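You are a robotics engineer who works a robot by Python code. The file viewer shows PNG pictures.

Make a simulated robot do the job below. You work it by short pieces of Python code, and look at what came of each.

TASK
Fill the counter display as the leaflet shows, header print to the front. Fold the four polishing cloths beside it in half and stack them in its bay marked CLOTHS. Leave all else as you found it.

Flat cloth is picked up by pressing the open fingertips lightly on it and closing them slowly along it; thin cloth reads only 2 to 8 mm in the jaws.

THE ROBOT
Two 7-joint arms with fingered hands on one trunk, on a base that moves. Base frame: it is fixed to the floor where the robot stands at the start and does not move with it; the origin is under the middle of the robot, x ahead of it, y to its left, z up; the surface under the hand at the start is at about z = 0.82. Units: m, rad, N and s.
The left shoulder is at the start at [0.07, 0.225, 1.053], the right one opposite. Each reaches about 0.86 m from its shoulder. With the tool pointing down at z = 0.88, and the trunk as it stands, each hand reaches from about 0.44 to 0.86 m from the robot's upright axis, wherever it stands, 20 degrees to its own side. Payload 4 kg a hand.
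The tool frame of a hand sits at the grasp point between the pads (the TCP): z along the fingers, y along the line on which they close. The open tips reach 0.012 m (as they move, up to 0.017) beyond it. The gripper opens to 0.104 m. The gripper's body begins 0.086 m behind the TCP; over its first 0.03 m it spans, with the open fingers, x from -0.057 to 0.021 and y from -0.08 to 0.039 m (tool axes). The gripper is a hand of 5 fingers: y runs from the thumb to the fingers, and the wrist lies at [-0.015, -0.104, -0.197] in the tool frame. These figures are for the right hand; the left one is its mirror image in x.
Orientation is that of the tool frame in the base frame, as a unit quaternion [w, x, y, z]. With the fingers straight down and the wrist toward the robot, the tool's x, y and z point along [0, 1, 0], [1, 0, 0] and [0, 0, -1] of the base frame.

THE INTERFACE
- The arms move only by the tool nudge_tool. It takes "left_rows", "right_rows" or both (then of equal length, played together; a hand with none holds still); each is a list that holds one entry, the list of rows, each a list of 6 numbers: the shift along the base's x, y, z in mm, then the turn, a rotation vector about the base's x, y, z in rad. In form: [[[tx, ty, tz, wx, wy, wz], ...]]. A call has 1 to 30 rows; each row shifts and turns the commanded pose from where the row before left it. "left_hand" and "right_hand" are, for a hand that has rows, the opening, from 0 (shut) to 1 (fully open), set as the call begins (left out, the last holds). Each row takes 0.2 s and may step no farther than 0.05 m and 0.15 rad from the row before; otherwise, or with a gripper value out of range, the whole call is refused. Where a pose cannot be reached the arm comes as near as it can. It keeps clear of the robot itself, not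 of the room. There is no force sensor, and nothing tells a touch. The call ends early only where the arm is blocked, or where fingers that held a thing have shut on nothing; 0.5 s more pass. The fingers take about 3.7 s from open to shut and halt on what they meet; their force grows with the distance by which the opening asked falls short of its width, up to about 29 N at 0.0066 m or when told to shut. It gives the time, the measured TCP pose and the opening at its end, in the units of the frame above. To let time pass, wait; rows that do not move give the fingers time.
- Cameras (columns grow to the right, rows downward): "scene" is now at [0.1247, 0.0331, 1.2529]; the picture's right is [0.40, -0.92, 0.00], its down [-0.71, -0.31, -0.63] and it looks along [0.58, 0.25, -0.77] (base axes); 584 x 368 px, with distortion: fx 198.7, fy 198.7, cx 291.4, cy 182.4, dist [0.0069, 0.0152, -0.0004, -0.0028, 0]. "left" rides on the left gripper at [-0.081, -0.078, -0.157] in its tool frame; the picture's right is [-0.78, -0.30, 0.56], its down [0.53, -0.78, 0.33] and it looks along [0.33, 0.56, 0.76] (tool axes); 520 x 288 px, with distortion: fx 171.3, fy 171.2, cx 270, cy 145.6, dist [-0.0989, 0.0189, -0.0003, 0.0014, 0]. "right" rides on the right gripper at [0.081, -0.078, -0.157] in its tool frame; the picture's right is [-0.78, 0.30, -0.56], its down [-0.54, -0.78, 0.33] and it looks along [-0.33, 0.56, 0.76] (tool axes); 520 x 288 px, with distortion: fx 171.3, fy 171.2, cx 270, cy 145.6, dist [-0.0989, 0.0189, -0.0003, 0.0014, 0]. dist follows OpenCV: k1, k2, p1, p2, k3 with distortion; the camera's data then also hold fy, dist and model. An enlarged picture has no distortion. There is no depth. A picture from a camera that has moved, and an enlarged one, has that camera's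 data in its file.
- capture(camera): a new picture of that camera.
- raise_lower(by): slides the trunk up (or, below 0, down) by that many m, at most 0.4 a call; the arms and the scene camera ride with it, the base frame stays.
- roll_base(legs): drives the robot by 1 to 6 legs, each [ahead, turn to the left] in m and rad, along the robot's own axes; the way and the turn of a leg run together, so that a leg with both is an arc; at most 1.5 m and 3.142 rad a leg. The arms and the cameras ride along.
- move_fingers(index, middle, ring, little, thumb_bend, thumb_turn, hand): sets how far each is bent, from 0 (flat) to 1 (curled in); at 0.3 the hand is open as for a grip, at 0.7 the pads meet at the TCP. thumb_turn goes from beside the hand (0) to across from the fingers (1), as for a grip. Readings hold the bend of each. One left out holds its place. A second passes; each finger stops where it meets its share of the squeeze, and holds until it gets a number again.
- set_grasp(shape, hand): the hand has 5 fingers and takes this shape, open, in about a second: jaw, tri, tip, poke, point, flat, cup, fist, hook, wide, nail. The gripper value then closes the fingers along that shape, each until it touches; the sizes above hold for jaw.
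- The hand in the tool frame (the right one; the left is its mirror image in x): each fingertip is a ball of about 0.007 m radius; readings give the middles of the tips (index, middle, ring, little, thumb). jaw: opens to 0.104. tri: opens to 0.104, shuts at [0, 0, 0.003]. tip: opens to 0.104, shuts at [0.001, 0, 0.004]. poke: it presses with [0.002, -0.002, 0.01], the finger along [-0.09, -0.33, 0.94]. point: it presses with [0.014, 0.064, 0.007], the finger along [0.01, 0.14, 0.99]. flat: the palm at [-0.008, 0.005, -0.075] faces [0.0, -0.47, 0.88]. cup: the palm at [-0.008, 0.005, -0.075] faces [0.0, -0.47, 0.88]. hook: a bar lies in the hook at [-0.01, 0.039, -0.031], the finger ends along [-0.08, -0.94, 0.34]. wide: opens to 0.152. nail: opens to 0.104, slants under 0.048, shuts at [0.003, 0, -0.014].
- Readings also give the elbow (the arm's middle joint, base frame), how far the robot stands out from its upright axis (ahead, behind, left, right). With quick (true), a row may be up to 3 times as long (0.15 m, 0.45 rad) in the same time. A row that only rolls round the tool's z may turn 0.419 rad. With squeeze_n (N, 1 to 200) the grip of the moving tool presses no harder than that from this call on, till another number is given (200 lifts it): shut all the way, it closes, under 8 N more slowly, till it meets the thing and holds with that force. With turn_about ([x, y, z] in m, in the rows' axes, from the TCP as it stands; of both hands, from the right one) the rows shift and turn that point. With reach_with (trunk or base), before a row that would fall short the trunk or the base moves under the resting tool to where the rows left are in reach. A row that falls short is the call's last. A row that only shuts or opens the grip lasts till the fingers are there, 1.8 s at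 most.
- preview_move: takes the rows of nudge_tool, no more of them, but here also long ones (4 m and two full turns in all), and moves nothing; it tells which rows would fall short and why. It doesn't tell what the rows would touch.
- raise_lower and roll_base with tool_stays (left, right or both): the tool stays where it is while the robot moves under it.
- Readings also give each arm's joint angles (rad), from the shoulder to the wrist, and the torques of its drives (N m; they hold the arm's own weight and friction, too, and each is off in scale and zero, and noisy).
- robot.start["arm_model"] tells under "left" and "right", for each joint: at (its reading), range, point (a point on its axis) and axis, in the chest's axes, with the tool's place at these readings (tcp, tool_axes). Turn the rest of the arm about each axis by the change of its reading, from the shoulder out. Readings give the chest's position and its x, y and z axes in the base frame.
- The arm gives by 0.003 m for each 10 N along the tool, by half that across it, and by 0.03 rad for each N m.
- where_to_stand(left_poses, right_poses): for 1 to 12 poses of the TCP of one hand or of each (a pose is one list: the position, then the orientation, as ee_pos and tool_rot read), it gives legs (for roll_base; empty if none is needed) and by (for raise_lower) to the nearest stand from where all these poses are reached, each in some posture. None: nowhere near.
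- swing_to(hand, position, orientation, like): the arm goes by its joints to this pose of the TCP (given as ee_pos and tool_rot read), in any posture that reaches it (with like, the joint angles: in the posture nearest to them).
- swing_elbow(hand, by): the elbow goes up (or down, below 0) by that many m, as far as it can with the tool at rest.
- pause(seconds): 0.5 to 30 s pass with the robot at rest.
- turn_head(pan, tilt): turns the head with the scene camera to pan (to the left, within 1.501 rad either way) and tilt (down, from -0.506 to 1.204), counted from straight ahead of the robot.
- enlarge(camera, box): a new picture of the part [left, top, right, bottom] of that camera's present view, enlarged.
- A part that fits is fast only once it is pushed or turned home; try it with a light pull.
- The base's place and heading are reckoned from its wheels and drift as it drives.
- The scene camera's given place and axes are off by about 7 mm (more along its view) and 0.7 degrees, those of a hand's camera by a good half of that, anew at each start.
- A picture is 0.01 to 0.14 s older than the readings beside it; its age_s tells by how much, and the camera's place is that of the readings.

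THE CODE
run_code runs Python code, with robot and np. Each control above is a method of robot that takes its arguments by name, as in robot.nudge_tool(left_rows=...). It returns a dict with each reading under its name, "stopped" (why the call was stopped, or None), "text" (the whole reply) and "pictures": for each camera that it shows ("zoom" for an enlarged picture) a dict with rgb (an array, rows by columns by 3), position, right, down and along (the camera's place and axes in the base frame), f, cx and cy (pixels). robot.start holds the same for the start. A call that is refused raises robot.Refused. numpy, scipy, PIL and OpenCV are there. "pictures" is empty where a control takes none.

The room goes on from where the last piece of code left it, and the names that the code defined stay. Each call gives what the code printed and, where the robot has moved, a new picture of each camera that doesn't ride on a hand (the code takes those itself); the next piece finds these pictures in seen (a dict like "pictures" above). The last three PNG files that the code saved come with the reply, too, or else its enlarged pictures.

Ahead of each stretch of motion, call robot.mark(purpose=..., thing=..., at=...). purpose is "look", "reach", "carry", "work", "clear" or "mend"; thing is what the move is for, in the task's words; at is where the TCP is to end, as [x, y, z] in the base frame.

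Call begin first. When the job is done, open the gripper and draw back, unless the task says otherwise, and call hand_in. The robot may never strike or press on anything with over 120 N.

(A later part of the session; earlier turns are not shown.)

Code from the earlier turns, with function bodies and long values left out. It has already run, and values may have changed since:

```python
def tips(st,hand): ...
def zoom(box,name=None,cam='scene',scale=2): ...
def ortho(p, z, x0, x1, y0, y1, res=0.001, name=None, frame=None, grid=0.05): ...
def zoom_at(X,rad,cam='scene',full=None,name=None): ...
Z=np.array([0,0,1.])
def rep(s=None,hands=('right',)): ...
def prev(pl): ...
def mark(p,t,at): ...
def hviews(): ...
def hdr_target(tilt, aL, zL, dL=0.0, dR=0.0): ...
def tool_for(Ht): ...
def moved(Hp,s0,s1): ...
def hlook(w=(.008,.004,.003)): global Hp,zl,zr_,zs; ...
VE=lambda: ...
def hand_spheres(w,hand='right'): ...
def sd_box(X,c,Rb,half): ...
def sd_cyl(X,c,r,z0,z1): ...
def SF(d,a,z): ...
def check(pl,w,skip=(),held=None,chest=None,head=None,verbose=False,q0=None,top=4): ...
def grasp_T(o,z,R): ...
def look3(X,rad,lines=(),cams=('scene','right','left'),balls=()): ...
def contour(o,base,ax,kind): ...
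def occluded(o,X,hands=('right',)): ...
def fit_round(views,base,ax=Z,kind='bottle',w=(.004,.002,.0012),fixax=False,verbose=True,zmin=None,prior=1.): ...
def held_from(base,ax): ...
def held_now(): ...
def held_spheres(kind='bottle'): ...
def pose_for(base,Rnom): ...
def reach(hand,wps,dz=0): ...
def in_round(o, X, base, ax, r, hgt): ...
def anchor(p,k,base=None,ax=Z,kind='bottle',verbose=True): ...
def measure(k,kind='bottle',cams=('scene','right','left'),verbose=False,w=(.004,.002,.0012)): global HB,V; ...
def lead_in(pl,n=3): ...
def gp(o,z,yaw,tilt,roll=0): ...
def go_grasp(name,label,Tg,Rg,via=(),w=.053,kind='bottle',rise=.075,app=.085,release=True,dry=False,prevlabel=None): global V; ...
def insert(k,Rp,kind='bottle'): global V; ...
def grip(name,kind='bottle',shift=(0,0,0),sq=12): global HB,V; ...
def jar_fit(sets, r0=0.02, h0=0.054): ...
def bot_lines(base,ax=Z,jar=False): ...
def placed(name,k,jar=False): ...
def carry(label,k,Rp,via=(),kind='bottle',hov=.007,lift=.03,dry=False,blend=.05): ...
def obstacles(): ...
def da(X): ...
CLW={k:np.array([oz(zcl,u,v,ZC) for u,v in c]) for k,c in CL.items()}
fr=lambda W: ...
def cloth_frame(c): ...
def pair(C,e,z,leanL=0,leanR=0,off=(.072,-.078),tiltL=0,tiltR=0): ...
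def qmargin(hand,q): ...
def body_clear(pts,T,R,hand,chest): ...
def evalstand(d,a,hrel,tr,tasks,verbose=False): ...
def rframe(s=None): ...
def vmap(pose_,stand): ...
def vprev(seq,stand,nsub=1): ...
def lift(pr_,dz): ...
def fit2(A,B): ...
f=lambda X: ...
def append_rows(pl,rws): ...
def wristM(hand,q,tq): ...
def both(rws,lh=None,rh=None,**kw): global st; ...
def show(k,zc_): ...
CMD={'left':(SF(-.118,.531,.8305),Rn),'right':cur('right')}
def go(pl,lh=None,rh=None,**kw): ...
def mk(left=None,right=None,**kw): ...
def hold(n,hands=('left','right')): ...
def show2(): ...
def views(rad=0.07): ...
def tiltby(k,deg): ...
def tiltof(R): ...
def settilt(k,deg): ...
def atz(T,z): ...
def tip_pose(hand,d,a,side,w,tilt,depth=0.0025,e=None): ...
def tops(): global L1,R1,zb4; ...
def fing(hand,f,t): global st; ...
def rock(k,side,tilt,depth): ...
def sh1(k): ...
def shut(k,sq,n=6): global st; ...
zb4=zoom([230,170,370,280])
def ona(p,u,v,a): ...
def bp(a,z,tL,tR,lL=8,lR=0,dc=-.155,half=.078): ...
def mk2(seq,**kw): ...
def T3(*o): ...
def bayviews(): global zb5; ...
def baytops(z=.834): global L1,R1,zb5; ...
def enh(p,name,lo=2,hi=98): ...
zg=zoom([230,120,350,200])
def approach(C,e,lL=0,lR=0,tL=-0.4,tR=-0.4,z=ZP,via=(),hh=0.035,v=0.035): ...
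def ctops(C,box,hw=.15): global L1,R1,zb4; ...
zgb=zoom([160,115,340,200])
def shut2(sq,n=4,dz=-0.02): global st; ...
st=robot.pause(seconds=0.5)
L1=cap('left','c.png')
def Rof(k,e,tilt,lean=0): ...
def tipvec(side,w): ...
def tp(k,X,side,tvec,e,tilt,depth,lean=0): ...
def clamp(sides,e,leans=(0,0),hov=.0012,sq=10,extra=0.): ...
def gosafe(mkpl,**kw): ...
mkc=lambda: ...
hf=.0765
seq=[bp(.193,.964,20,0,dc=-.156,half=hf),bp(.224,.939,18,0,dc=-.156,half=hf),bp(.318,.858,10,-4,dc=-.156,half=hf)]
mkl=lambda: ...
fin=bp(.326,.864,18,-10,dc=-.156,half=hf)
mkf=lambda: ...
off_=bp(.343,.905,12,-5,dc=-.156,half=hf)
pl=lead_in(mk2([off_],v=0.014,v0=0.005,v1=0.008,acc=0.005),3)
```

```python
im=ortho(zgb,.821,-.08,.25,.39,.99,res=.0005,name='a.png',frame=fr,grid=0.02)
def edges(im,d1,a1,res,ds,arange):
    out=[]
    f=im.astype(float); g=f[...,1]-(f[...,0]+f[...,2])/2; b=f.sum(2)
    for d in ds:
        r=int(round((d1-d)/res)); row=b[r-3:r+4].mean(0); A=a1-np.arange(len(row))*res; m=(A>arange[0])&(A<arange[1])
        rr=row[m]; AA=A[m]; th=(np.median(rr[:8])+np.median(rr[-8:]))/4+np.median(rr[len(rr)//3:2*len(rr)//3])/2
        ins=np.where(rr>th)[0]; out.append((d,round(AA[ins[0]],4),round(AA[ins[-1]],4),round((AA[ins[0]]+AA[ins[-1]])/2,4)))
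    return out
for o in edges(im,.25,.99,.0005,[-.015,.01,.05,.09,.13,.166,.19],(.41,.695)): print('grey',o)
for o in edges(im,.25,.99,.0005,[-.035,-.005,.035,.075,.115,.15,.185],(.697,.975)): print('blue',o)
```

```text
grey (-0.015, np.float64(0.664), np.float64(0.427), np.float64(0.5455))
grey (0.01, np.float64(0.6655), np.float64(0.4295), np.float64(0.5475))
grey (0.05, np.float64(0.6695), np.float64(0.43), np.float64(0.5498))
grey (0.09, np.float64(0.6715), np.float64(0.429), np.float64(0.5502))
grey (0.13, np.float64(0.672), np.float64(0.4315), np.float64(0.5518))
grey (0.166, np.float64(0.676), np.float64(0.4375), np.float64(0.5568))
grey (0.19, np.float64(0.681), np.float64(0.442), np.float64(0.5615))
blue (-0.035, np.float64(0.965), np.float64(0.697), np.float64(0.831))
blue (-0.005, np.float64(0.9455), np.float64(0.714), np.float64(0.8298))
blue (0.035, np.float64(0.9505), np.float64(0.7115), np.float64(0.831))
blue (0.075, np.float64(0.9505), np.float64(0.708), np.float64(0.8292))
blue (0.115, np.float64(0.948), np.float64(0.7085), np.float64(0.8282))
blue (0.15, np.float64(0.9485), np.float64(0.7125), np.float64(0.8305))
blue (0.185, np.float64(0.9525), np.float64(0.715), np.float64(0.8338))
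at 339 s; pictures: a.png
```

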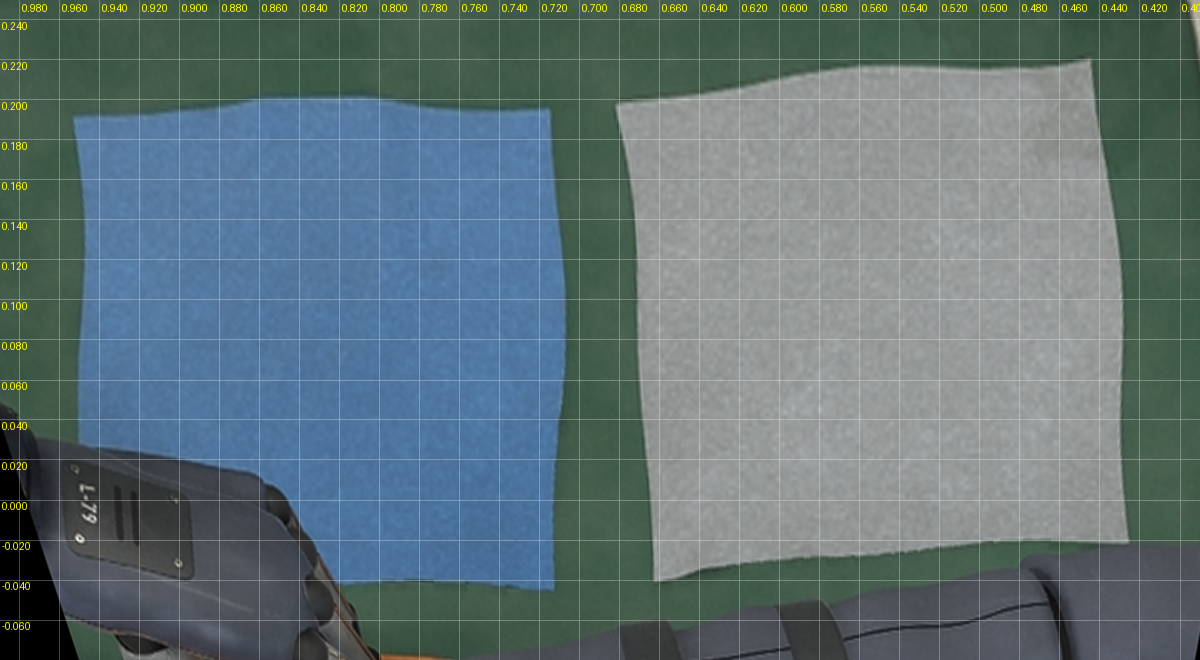

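```python
CLW['grey']=np.array([SF(-.041,.662,.822),SF(-.021,.425,.822),SF(.220,.444,.822),SF(.198,.682,.822)])
CLW['blue']=np.array([SF(-.0496,.9488,.822),SF(-.045,.713,.822),SF(.195,.715,.822),SF(.191,.953,.822)])
Cg,eg=cloth_frame(CLW['grey']); lg=np.cross(Z,eg); Cg=Cg+eg*.003-lg*.0005
W0=.045
def pushposes(C,e,sgn,s=.031,leans=(0,0),tl=7,half=.078,dep={'index':.003,'thumb':.0025}):
    # sgn=+1: push from the right toward the left
    l=np.cross(Z,e); sides=('index','thumb') if sgn>0 else ('thumb','index'); out=[]
    for k,side,o,ln in zip(('left','right'),sides,(half,-half),leans):
        out.append(tp(k,C+e*o-l*sgn*s,side,tipvec(side,W0),e,tl if side=='thumb' else -tl,dep[side],ln))
    return tuple(out),sides
for lL in (10,13,16):
    pg,sides=pushposes(Cg,eg,+1,leans=(lL,0))
    via=[bp(.46,.925,5,0,lL,dc=-.13)]
    plg=mk2(via+[lift(pg,.04),lift(pg,.0055)],v=0.033,v0=0.01,v1=0.004,acc=0.007,blend=0.04); append_rows(plg,[[0,0,-3,0,0,0],[0,0,-2.5,0,0,0]])
    print('lean',lL); qs=check(plg,(0.02,W0),top=4)
    r_=robot.preview_move(**{k+'_rows':[np.round(x['rows'][:30],5).tolist()] for k,x in plg.items()}); print(r_['text'].split('\n')[0][:300])
```

```text
lean 10
left n 17 ik err 0.0037 q end [ 1.37 -0.14 -1.46  0.13  1.9  -1.07 -1.41] elbow [0.74 0.76 1.1 ]
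right n 17 ik err 0.0002 q end [ 1.19  0.36 -1.38  1.16  1.9  -1.05 -1.12] elbow [0.55 0.32 1.05]
[(0.016, 'r', 'header', 17, 'arm/held2'), (0.032, 'l', 'header', 0, 40), (0.036, 'l', 'wallL', 0, 48), (0.038, 'r', 'wallL', 0, 12)]
arm-arm [ 0.041 13.   ]
left hand would fall short: row 14 (row 14: the arm is stretched; short by 0.011 m and 0.0 rad; the last pose is in reach with the trunk moved by -0.05 m; with reach_with the robot looks for a place from which the rows are in reach)
lean 13
left n 17 ik err 0.0002 q end [ 1.36 -0.01 -1.51  0.4   1.84 -0.98 -1.27] elbow [0.76 0.8  1.1 ]
right n 17 ik err 0.0002 q end [ 1.19  0.36 -1.38  1.16  1.9  -1.05 -1.12] elbow [0.55 0.32 1.05]
[(0.016, 'r', 'header', 17, 'arm/held2'), (0.032, 'l', 'header', 0, 40), (0.036, 'l', 'wallL', 0, 48), (0.038, 'r', 'wallL', 0, 12)]
arm-arm [ 0.036 13.   ]
every row is in reach
lean 16
left n 17 ik err 0.0002 q end [ 1.35  0.07 -1.55  0.57  1.8  -0.9  -1.18] elbow [0.77 0.82 1.09]
right n 17 ik err 0.0002 q end [ 1.19  0.36 -1.38  1.16  1.9  -1.05 -1.12] elbow [0.55 0.32 1.05]
[(0.016, 'r', 'header', 17, 'arm/held2'), (0.032, 'l', 'header', 0, 40), (0.036, 'l', 'wallL', 0, 48), (0.038, 'r', 'wallL', 0, 12)]
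arm-arm [ 0.031 13.   ]
every row is in reach
at 339 s; pictures: scene
```

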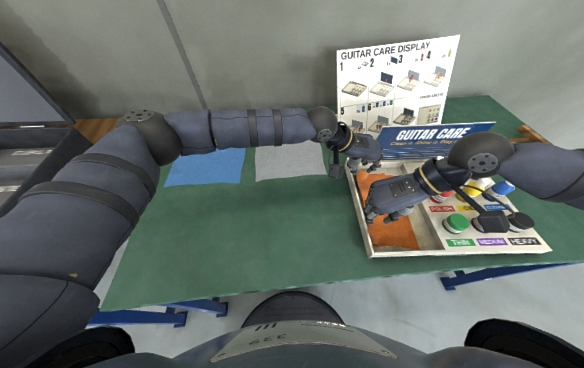

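```python
LE=(17,7)
pg,sides=pushposes(Cg,eg,-1,leans=LE)
via=[bp(.47,.925,8,0,12,3,dc=-.13)]
plg=mk2(via+[lift(pg,.04),lift(pg,.0055)],v=0.033,v0=0.01,v1=0.004,acc=0.007,blend=0.04); append_rows(plg,[[0,0,-3,0,0,0],[0,0,-2.5,0,0,0]])
pl2=copy.deepcopy(plg) if 'copy' in globals() else __import__('copy').deepcopy(plg)
append_rows(pl2,[np.r_[-lg*10,0,0,0]]*3)
qs=check(pl2,(0.02,W0),top=4)
r_=robot.preview_move(**{k+'_rows':[np.round(x['rows'][:30],5).tolist()] for k,x in pl2.items()}); print(r_['text'][:600])
```

```text
left n 21 ik err 0.0002 q end [ 1.27  0.08 -1.36  0.52  1.95 -0.86 -1.45] elbow [0.77 0.83 1.07]
right n 21 ik err 0.0002 q end [ 1.28  0.4  -1.49  1.33  1.63 -1.03 -0.89] elbow [0.55 0.3  1.08]
[(0.032, 'l', 'header', 0, 40), (0.036, 'l', 'wallL', 0, 48), (0.038, 'r', 'wallL', 0, 12), (0.044, 'r', 'header', 21, 'arm/held2')]
arm-arm [ 0.034 14.   ]
every row is in reach
left fingertips at the last pose, as now bent (base frame): [[0.996, 0.471, 0.831], [0.996, 0.5, 0.879], [1.011, 0.501, 0.893], [1.02, 0.5, 0.901], [1.005, 0.506, 0.828]]
right fingertips at the last pose, as now bent (base frame): [[0.855, 0.544, 0.826], [0.852, 0.529, 0.88], [0.867, 0.523, 0.891], [0.877, 0.52, 0.899], [0.845, 0.51, 0.832]]
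at 339 s; pictures: scene
```

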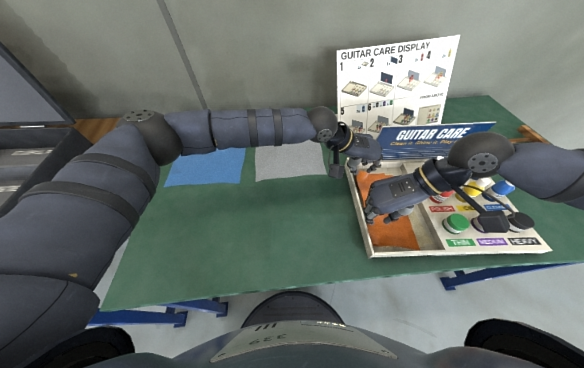

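```python
mark('reach','grey polishing cloth',pg[1][0]); go(plg,lh=W0/.104,rh=W0/.104)
print(st['stopped']); sh1('left'); sh1('right')
ctops(Cg,[230,120,350,200])
```

```text
left rows 18 err mm [-0.5 -0.3  3.2] deg [ 0.41  0.02 -0.16]
right rows 18 err mm [0.1 0.7 2.6] deg [ 0.55 -0.33 -0.17]
None
343.1 left w 0.0422 dz 3.2 z [0.8348 0.8304] a [0.5304 0.5904] M [-0.22  0.49 -0.57] bend 0.52 0.54
343.1 right w 0.0437 dz 2.6 z [0.8292 0.8358] a [0.5774 0.5191] M [-0.42 -0.35 -0.14] bend 0.53 0.53
at 343 s; pictures: scene, a.png, b.png, c.png
```

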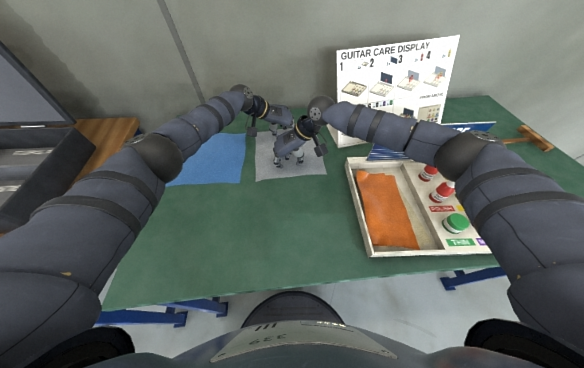

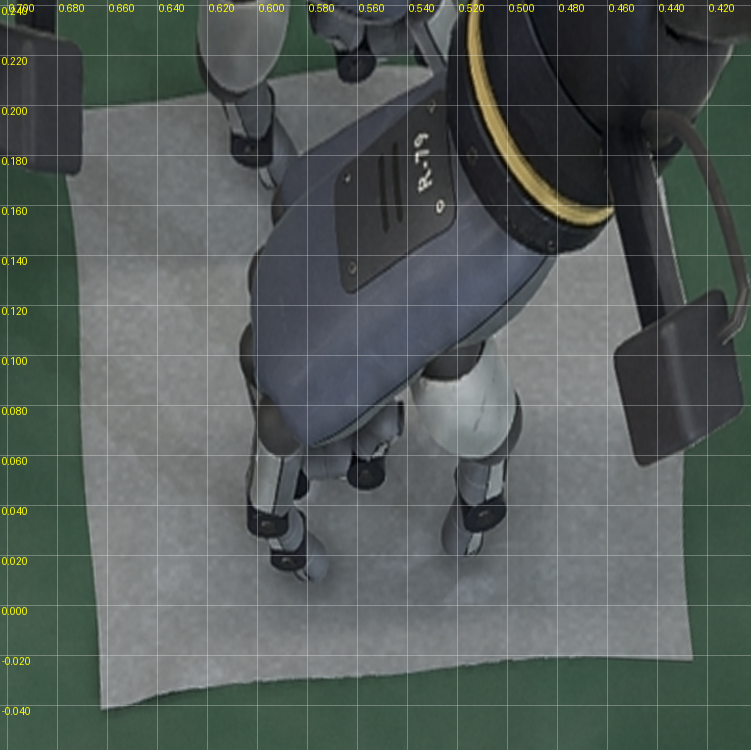

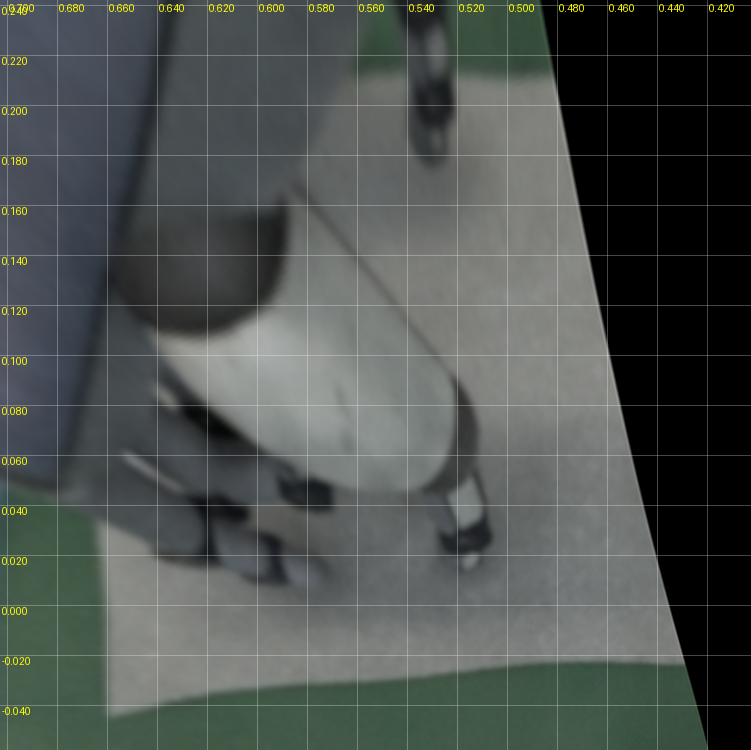

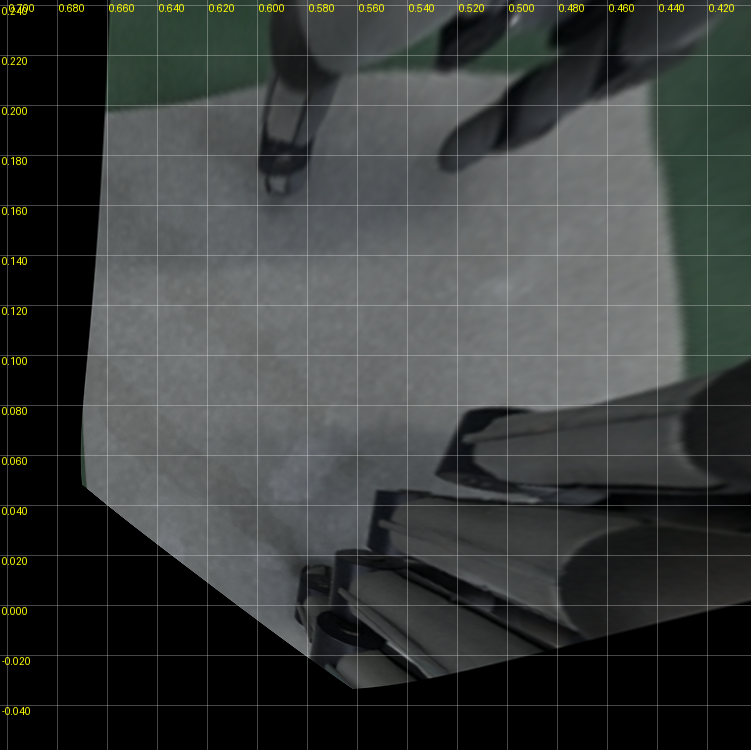

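```python
mark('work','grey polishing cloth',CMD['right'][0]-lg*.028)
A=CMD['left'];B=CMD['right']; g=.018
go(mk(left=[(A[0]-lg*g,A[1])],right=[(B[0]-lg*g,B[1])],v=0.005,v0=0.003,v1=0.003))
print(st['stopped']); sh1('left'); sh1('right')
ctops(Cg,[230,120,350,200])
```

```text
left rows 4 err mm [1.2 1.2 3.6] deg [ 0.25 -0.18 -0.04]
right rows 4 err mm [1.  1.9 2.8] deg [ 0.78 -0.36 -0.15]
None
344.4 left w 0.0451 dz 3.6 z [0.8352 0.8299] a [0.5144 0.5742] M [-0.99  0.27 -0.46] bend 0.52 0.54
344.4 right w 0.047 dz 2.8 z [0.8284 0.8351] a [0.5628 0.5017] M [ 0.5  -0.29 -0.14] bend 0.51 0.52
at 344 s; pictures: scene, a.png, b.png, c.png
```

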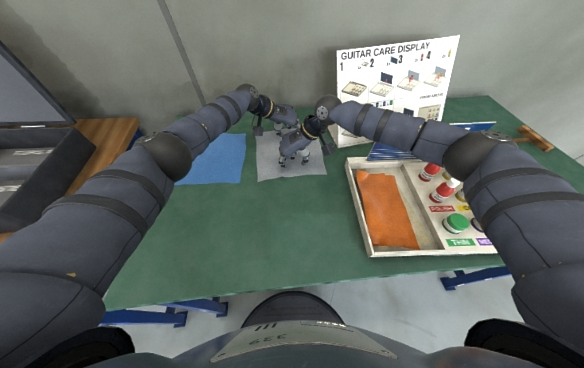

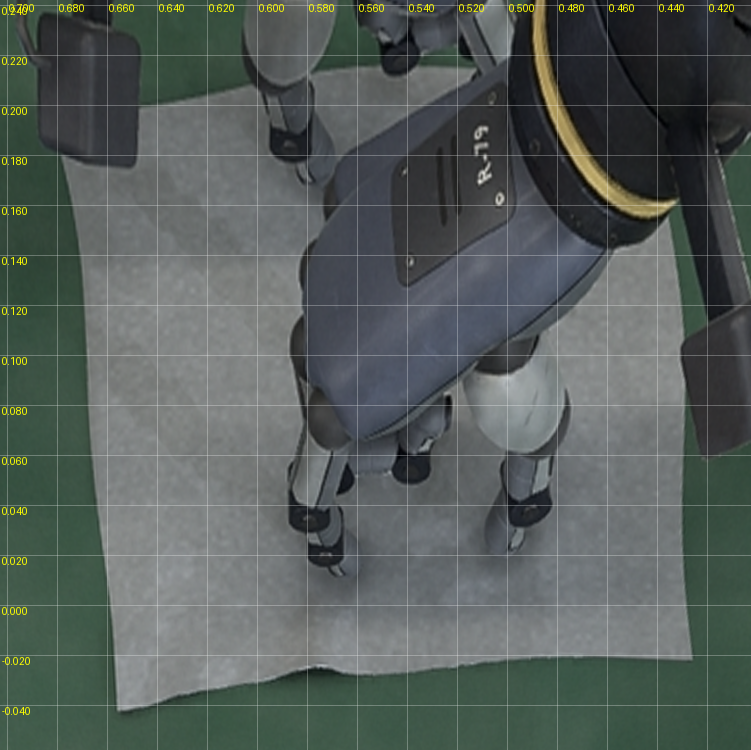

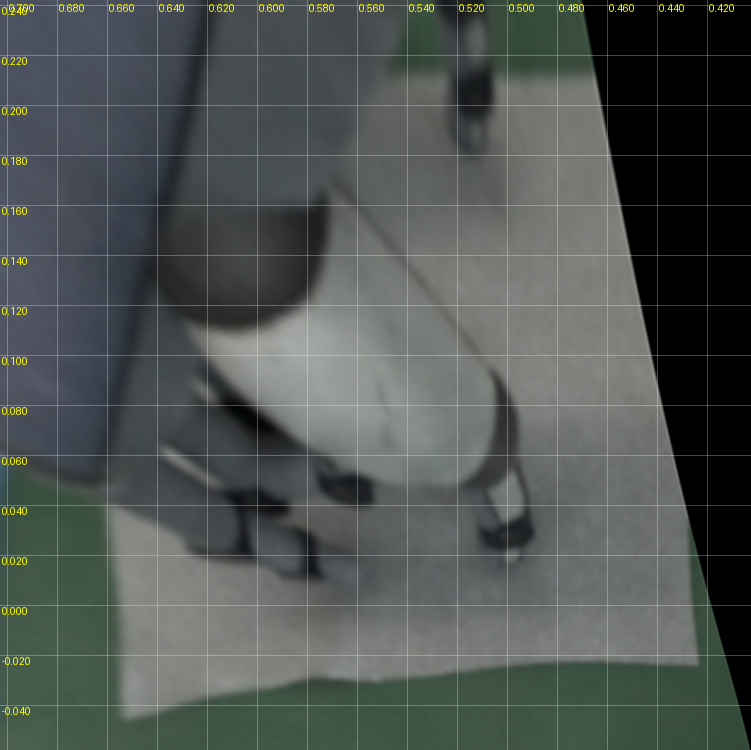

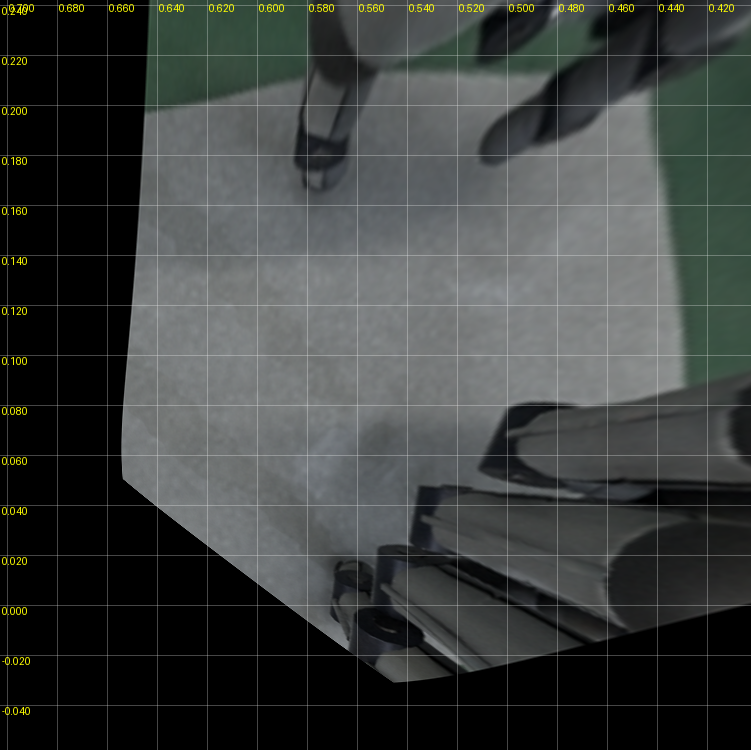

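```python
for k in('left','right'): print(k,np.round(tips(st,k),4), [np.round(da(x)[0],4) for x in tips(st,k)[[0,4]]])
XL=tips(st,'left')[[0,4]].mean(0); XR=tips(st,'right')[[0,4]].mean(0)
zoom_at(XR,.07,'scene',name='a.png'); zoom_at(XR,.07,'right',name='b.png'); zoom_at(XL,.07,'left',name='c.png')
```

```text
left [[0.9962 0.4736 0.8352]
 [1.     0.5126 0.8826]
 [1.0152 0.5135 0.8961]
 [1.0235 0.5131 0.9047]
 [1.0132 0.531  0.8299]] [array([0.1721, 0.5144]), array([0.1696, 0.5742])]
right [[0.8615 0.5712 0.8284]
 [0.8556 0.5422 0.8831]
 [0.8709 0.5364 0.8931]
 [0.8801 0.5335 0.9021]
 [0.8454 0.5121 0.8351]] [array([0.0131, 0.5628]), array([0.017 , 0.5017])]
at 344 s; pictures: a.png, b.png, c.png
```

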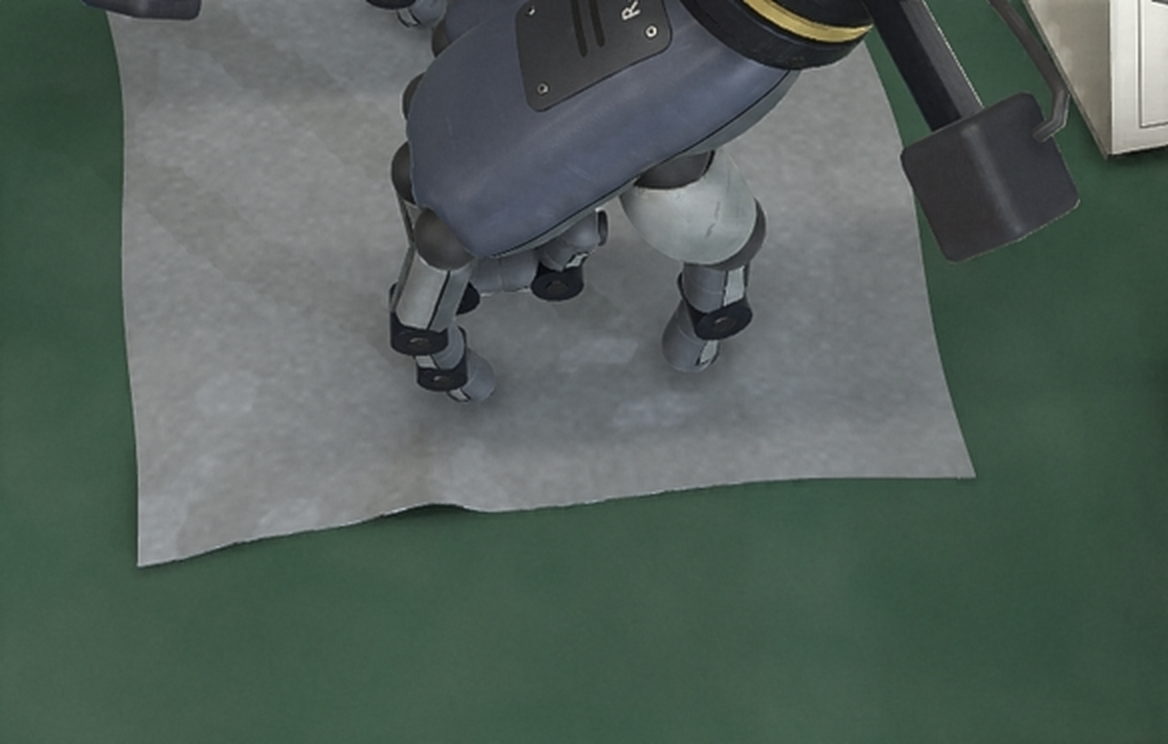

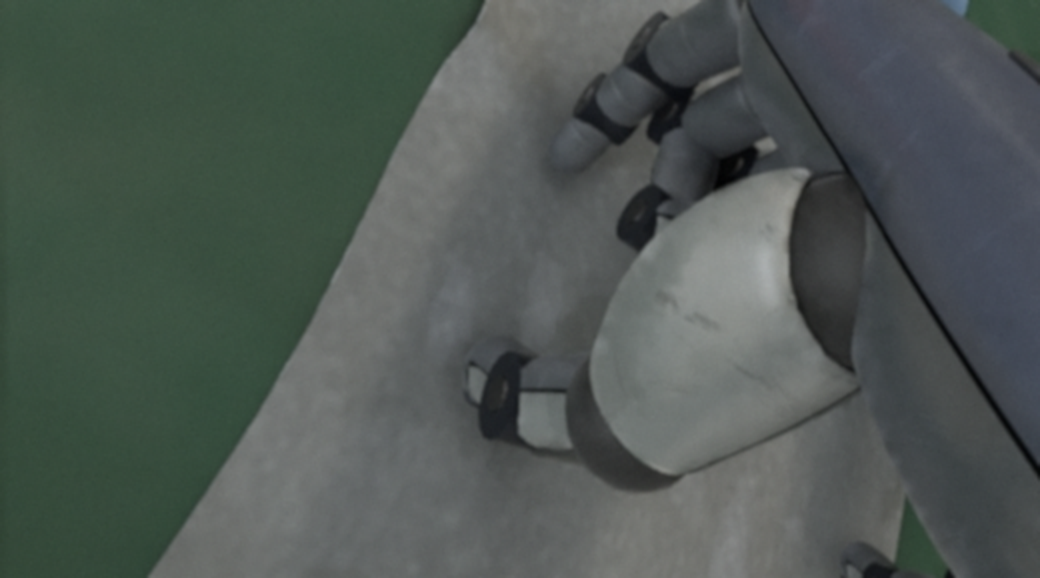

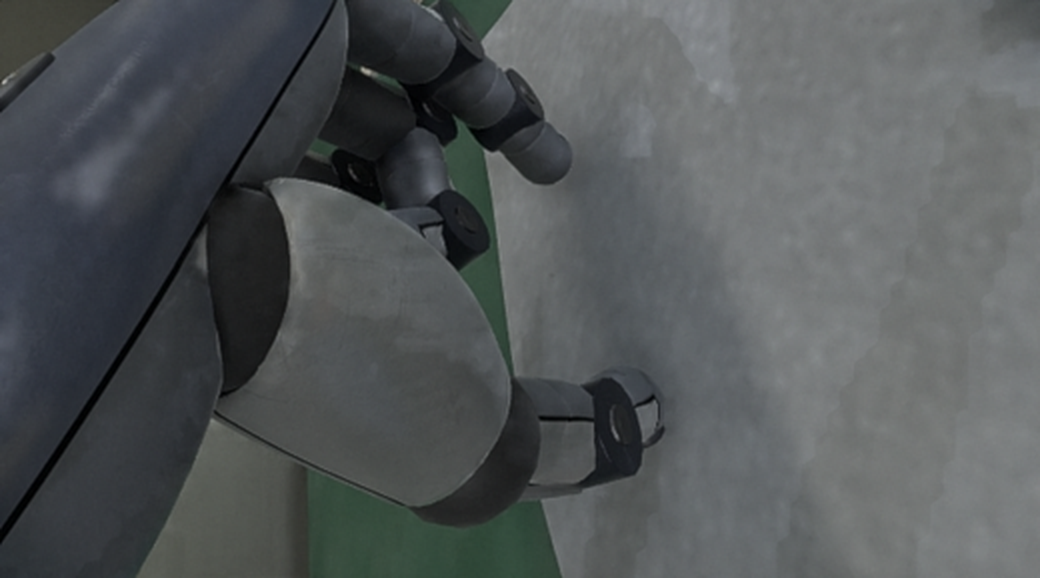

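```python
G=globals()
import cv2
from PIL import Image
for nm in('zg','zgb','zo'): print(nm,G[nm]['rgb'].shape,G[nm]['position'])
print(zb4['position'])
d0,a0=da(Cg)[0]; hw=.15
ortho(zgb,.822,d0-hw,d0+hw,a0-hw,a0+hw,res=.0004,name='a.png',frame=fr,grid=0.02)
ortho(zg,.822,d0-hw,d0+hw,a0-hw,a0+hw,res=.0004,name='b.png',frame=fr,grid=0.02)
```

```text
zg (372, 584, 3) [0.4429 0.7043 1.3586]
zgb (372, 584, 3) [0.4415 0.7043 1.3587]
zo (372, 584, 3) [0.4429 0.7043 1.3586]
[0.442  0.7057 1.3589]
at 344 s; pictures: a.png, b.png
```

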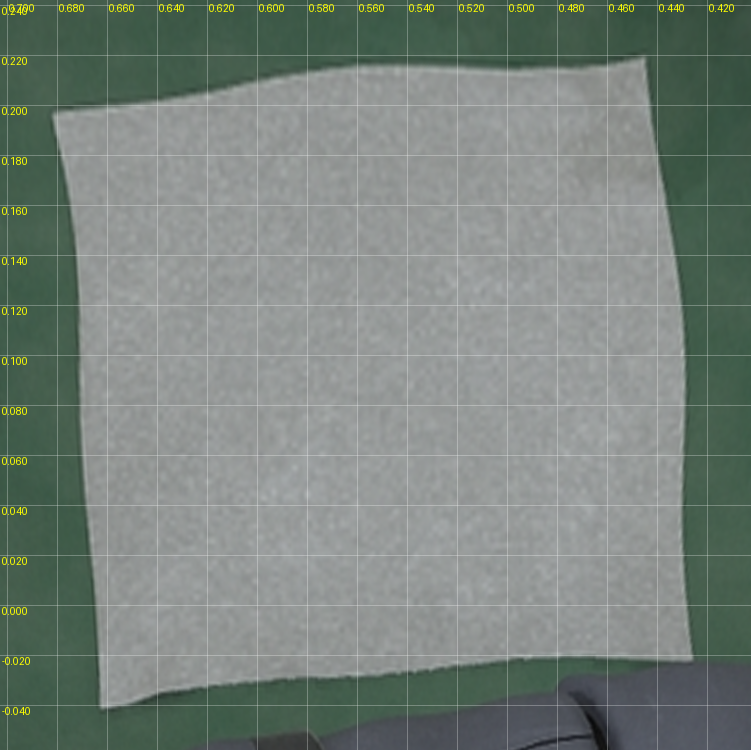

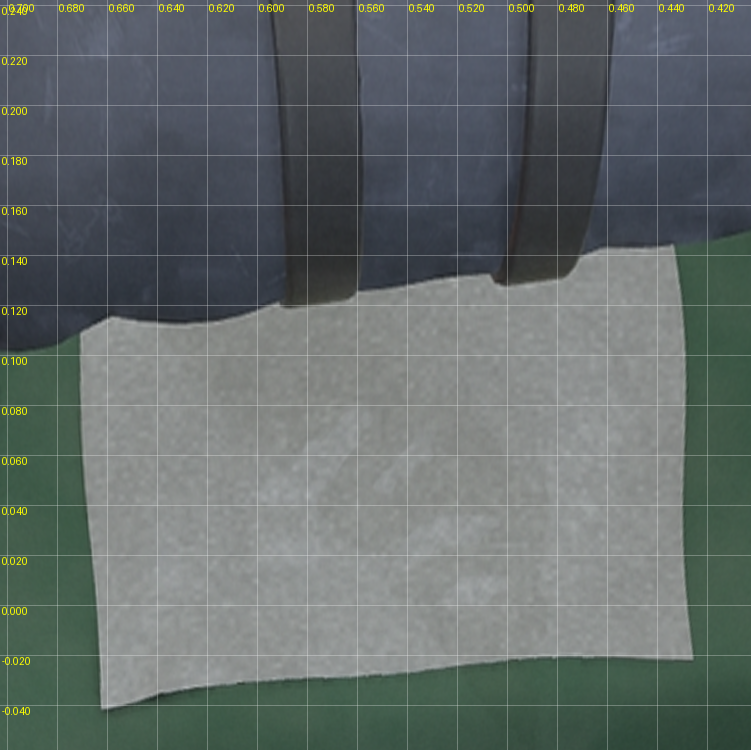

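```python
from PIL import ImageDraw
def flow(pA,pB,C,hw=.15,res=.0004,name='a.png',step=.015,win=.011,mx=.03,z=.822):
    d0,a0=da(C)[0]
    A=ortho(pA,z,d0-hw,d0+hw,a0-hw,a0+hw,res=res,frame=fr); B=ortho(pB,z,d0-hw,d0+hw,a0-hw,a0+hw,res=res,frame=fr)
    def hp(im):
        g=cv2.cvtColor(im,cv2.COLOR_RGB2GRAY).astype(np.float32); return cv2.GaussianBlur(g,(0,0),1.2)-cv2.GaussianBlur(g,(0,0),7)
    a,b=hp(A),hp(B); I=Image.fromarray(B); dr=ImageDraw.Draw(I); w=int(win/res); m=int(mx/res); s=int(step/res); out=[]
    for r in range(w+m//3,a.shape[0]-w-m//3,s):
        for c in range(w+m,a.shape[1]-w-m,s):
            t=a[r-w:r+w,c-w:c+w]
            if t.std()>4: continue
            sr=b[r-w-m//3:r+w+m//3,c-w-m:c+w+m]; M=cv2.matchTemplate(sr,t,cv2.TM_CCOEFF_NORMED); _,v,_,lc=cv2.minMaxLoc(M)
            if v>.4:
                dx,dy=lc[0]-m,lc[1]-m//3; dr.line([c,r,c+dx,r+dy],fill=(255,0,0)); dr.ellipse([c-1,r-1,c+1,r+1],fill=(255,255,0)); dr.text((c,r+2),'%.0f'%(dx*res*1000),fill=(255,255,0))
    I.save(name)
flow(zgb,zb4,Cg,mx=.018); flow(zgb,L1,Cg,mx=.018,name='b.png')
```

```text
at 344 s; pictures: a.png, b.png
```

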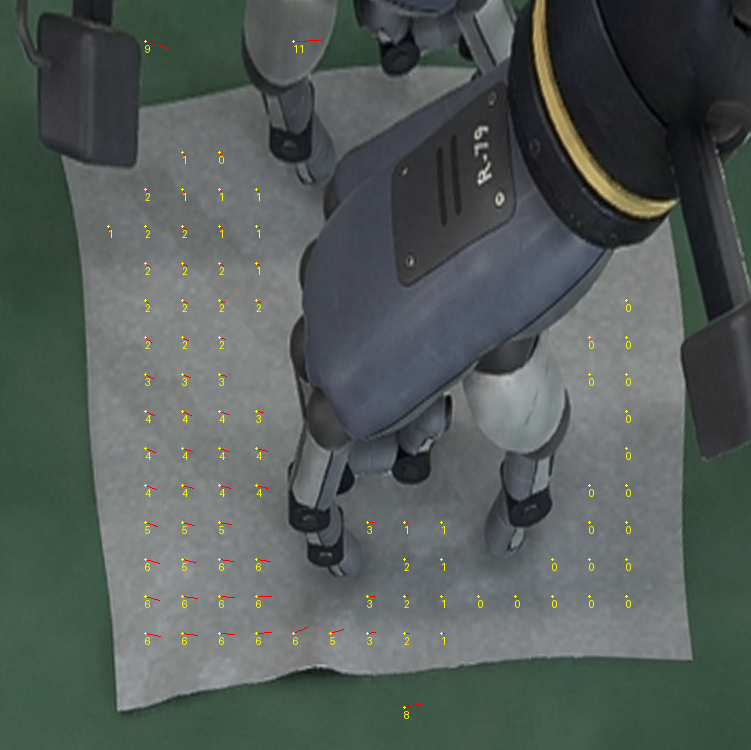

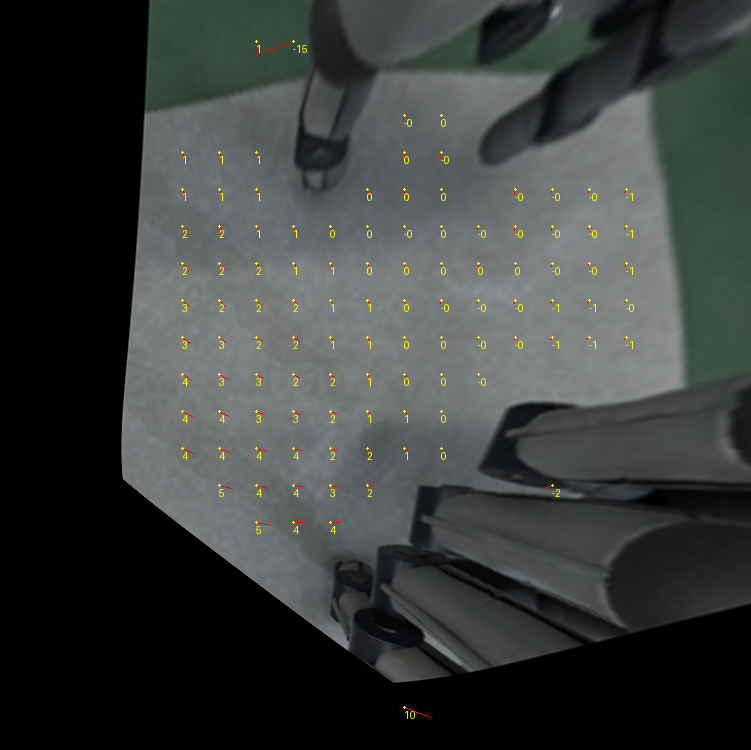

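```python
W1=.09
def pushposes2(XL,XR,e,leans,w=W1,tl=4,zt=.8260,zi=.8252):
    RL=Rof('left',e,tl,leans[0]); RR=Rof('right',e,-tl,leans[1])
    return (atz(XL,zt)-RL@tipvec('thumb',w),RL),(atz(XR,zi)-RR@tipvec('index',w),RR)
XL=SF(.1696,.589,0); XR=SF(.0131,.574,0)
pg2=pushposes2(XL,XR,eg,LE)
up=lambda P,h:(P[0]+Z*h,P[1])
pl=mk(left=[up(CMD['left'],.008),up(pg2[0],.008),pg2[0]],right=[up(CMD['right'],.008),up(pg2[1],.008),pg2[1]],v=.003,v0=.004,v1=.003,blend=.002)
print(np.round(pl['left']['rows'],2)); print(np.round(pl['right']['rows'],2))
check(pl,(.045,W1),skip=('table',)); prev(pl)
```

```text
[[ 0.    0.    2.89  0.    0.    0.  ]
 [ 0.    0.    2.89  0.    0.    0.  ]
 [ 0.11 -1.12  2.06  0.01 -0.    0.  ]
 [ 0.21 -2.11  0.03  0.02 -0.    0.01]
 [ 0.21 -2.12 -0.21  0.02 -0.    0.01]
 [ 0.11 -1.15 -2.16  0.01 -0.    0.  ]
 [ 0.    0.   -2.89  0.    0.    0.  ]
 [ 0.    0.   -2.89  0.    0.    0.  ]]
[[ 0.    0.    2.89  0.    0.    0.  ]
 [ 0.    0.    2.89  0.    0.    0.  ]
 [-0.18 -1.36  2.24  0.01 -0.    0.  ]
 [-0.37 -2.86  0.2   0.02 -0.    0.  ]
 [-0.37 -2.86  0.09  0.02 -0.    0.  ]
 [-0.18 -1.4  -2.11  0.01 -0.    0.  ]
 [ 0.    0.   -2.89  0.    0.    0.  ]
 [ 0.    0.   -2.89  0.    0.    0.  ]]
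left n 8 ik err 0.0002 q end [ 1.28  0.06 -1.35  0.5   1.88 -0.88 -1.41] elbow [0.77 0.82 1.07]
right n 8 ik err 0.0001 q end [ 1.26  0.41 -1.47  1.32  1.68 -1.01 -0.94] elbow [0.55 0.3  1.07]
[(0.038, 'r', 'header', 8, 'arm/held2'), (0.087, 'l', 'leafback', 8, 28), (0.102, 'r', 'rail', 8, 48), (0.105, 'r', 'red2', 8, 'arm/held6')]
arm-arm [0.034 3.   ]
every row is in reach
left fingertips at the last pose, as now bent (base frame): [[0.997, 0.466, 0.831], [0.999, 0.502, 0.88], [1.014, 0.503, 0.893], [1.022, 0.502, 0.902], [1.012, 0.524, 0.828]]
right fingertips at the last pose, as now bent (base frame): [[0.86, 0.56, 0.827], [0.853, 0.529, 0.881], [0.868, 0.523, 0.891], [0.878, 0.52, 0.899], [0.844, 0.5, 0.832]]
at 344 s; pictures: scene
```

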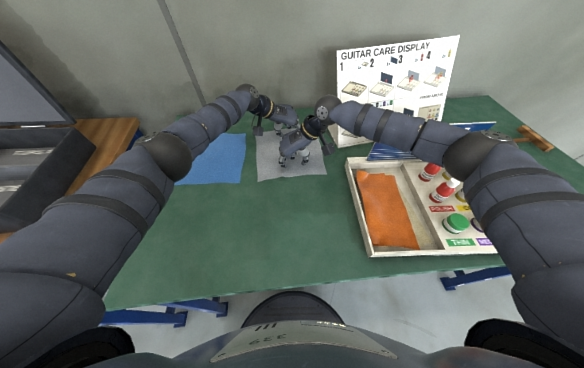

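```python
mark('mend','grey polishing cloth',pg2[1][0])
pl=mk(left=[up(CMD['left'],.009),up(pg2[0],.009),pg2[0]],right=[up(CMD['right'],.009),up(pg2[1],.009),pg2[1]],v=.0026,v0=.005,v1=.0026,blend=.002)
go(pl,lh=W1/.104,rh=W1/.104)
print(st['stopped']); sh1('left'); sh1('right'); print(st['left_fingertips'],st['right_fingertips'])
zpre=zoom([230,120,350,200])
XL_=tips(st,'left')[[0,4]].mean(0); XR_=tips(st,'right')[[0,4]].mean(0)
zoom_at(XR_,.07,'scene',name='a.png'); zoom_at(XR_,.07,'right',name='b.png'); zoom_at(XL_,.07,'left',name='c.png')
A=CMD['left'];B=CMD['right']; g=.032
check(mk(left=[(A[0]-lg*g,A[1])],right=[(B[0]-lg*g,B[1])],v=0.005,v0=0.003,v1=0.003),W1,skip=('table',))
```

```text
left rows 10 err mm [ 0.  -0.6  1.4] deg [-0.04 -0.08 -0.05]
right rows 10 err mm [ 0.6 -0.8  0.8] deg [ 0.45 -0.27 -0.01]
None
346.9 left w 0.09 dz 1.4 z [0.8336 0.8275] a [0.4844 0.5891] M [-0.39  0.41 -0.56] bend 0.34 0.36
346.9 right w 0.0929 dz 0.8 z [0.8267 0.8339] a [0.5733 0.4686] M [-0.7  -0.41 -0.08] bend 0.34 0.36
[[0.0004, 0.052, 0.0039], [0.0078, -0.0033, -0.047], [0.0256, -0.0069, -0.0561], [0.0359, -0.0079, -0.0621], [0.0005, -0.0531, 0.0029]] [[0.0002, 0.0523, 0.004], [-0.0079, -0.0042, -0.0469], [-0.0253, -0.0068, -0.0546], [-0.0359, -0.0081, -0.0622], [0.0005, -0.0529, 0.0031]]
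left n 7 ik err 0.0002 q end [ 1.3  -0.08 -1.32  0.3   1.88 -0.89 -1.48] elbow [0.75 0.78 1.08]
right n 7 ik err 0.0001 q end [ 1.25  0.48 -1.45  1.34  1.7  -1.03 -0.99] elbow [0.53 0.29 1.07]
[(0.024, 'r', 'header', 7, 'arm/held2'), (0.055, 'l', 'leafback', 7, 28), (0.07, 'r', 'rail', 7, 48), (0.076, 'r', 'wallL', 7, 48)]
arm-arm [0.034 2.   ]
at 347 s; pictures: scene, a.png, b.png, c.png
```

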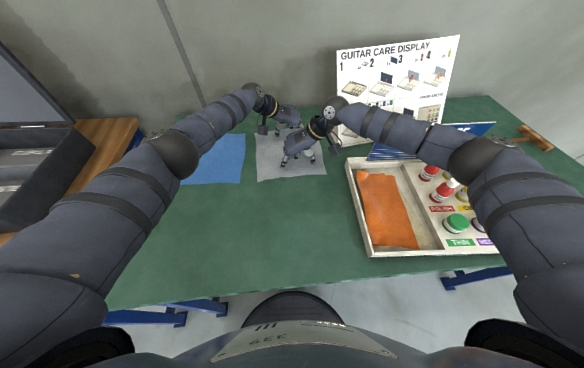

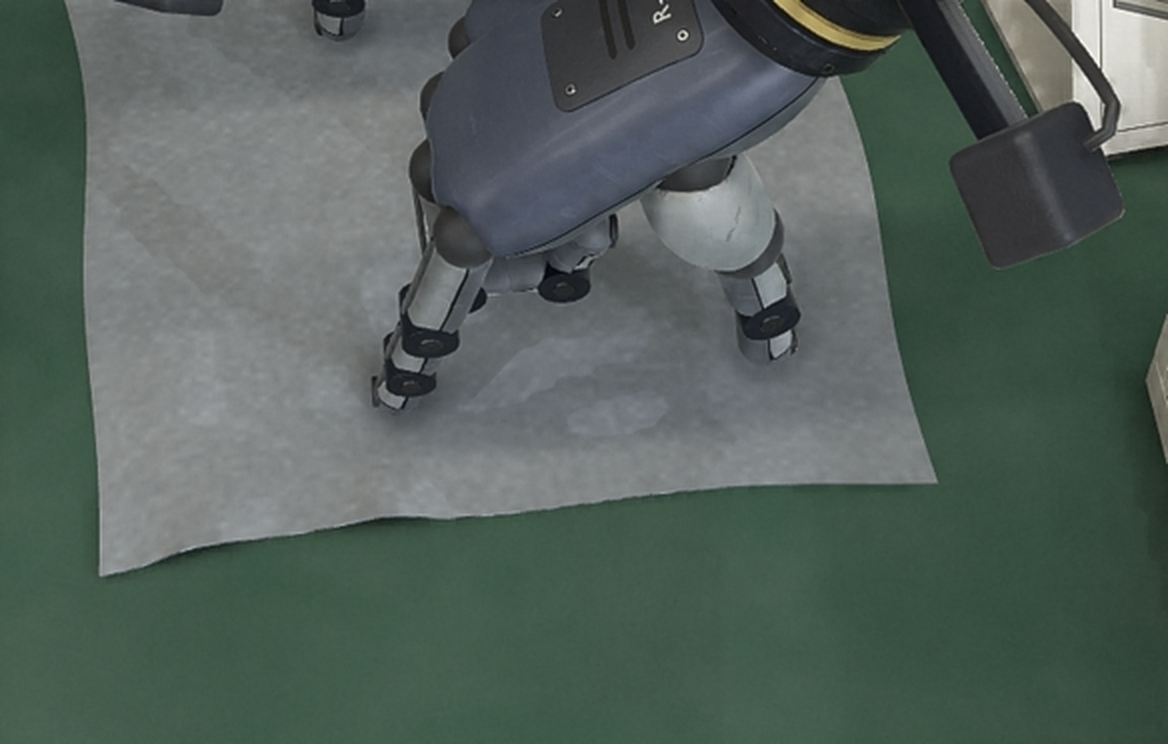

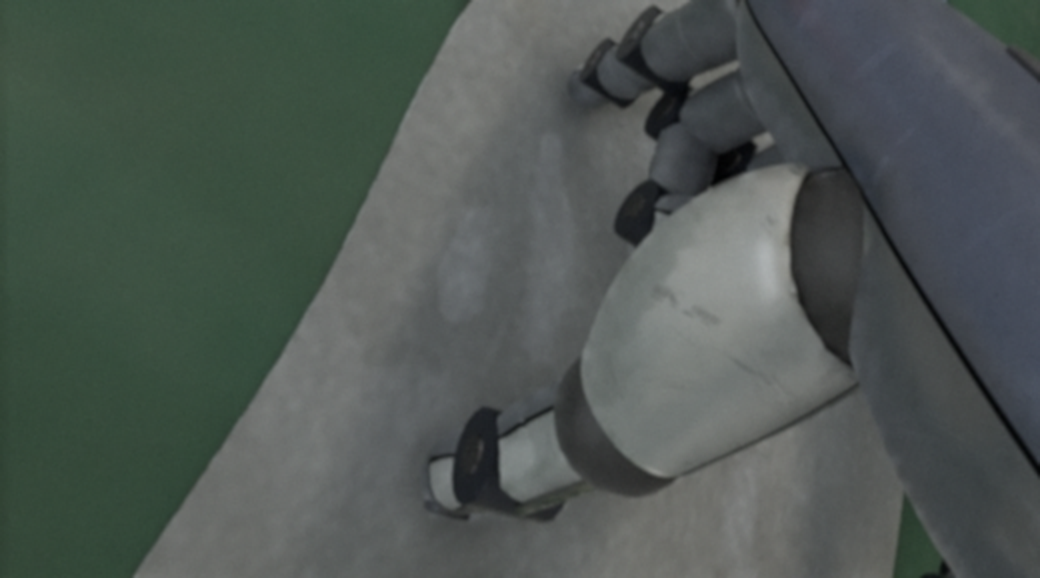

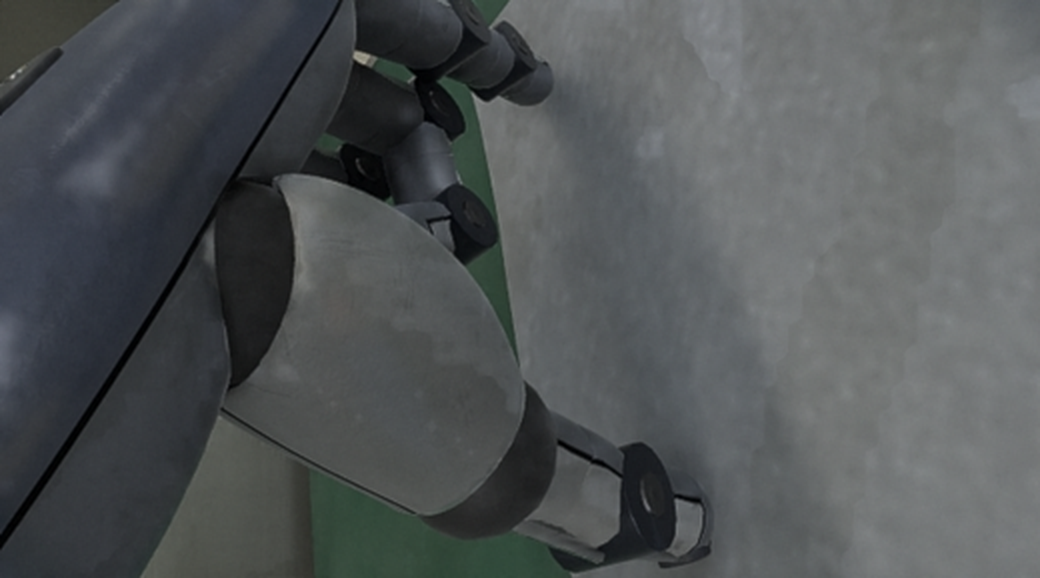

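```python
mark('work','grey polishing cloth',CMD['right'][0]-lg*.028)
A=CMD['left'];B=CMD['right']; g=.018
go(mk(left=[(A[0]-lg*.002-Z*.0008,A[1]),(A[0]-lg*g-Z*.0008,A[1])],right=[(B[0]-lg*.002-Z*.0012,B[1]),(B[0]-lg*g-Z*.0012,B[1])],v=0.004,v0=0.002,v1=0.003))
print(st['stopped']); sh1('left'); sh1('right')
ctops(Cg,[230,120,350,200]); flow(zgb,zb4,Cg,mx=.028,name='b.png')
```

```text
left rows 5 err mm [0.9 0.9 2. ] deg [ 0.17 -0.22 -0.01]
right rows 5 err mm [0.2 1.3 1.3] deg [ 0.45 -0.27 -0.01]
None
348.4 left w 0.0895 dz 2.0 z [0.8332 0.8275] a [0.4681 0.5728] M [-0.8   0.32 -0.59] bend 0.34 0.37
348.4 right w 0.0907 dz 1.3 z [0.8261 0.8332] a [0.5569 0.4525] M [-0.05 -0.34 -0.07] bend 0.34 0.36
at 349 s; pictures: scene, a.png, c.png, b.png
```

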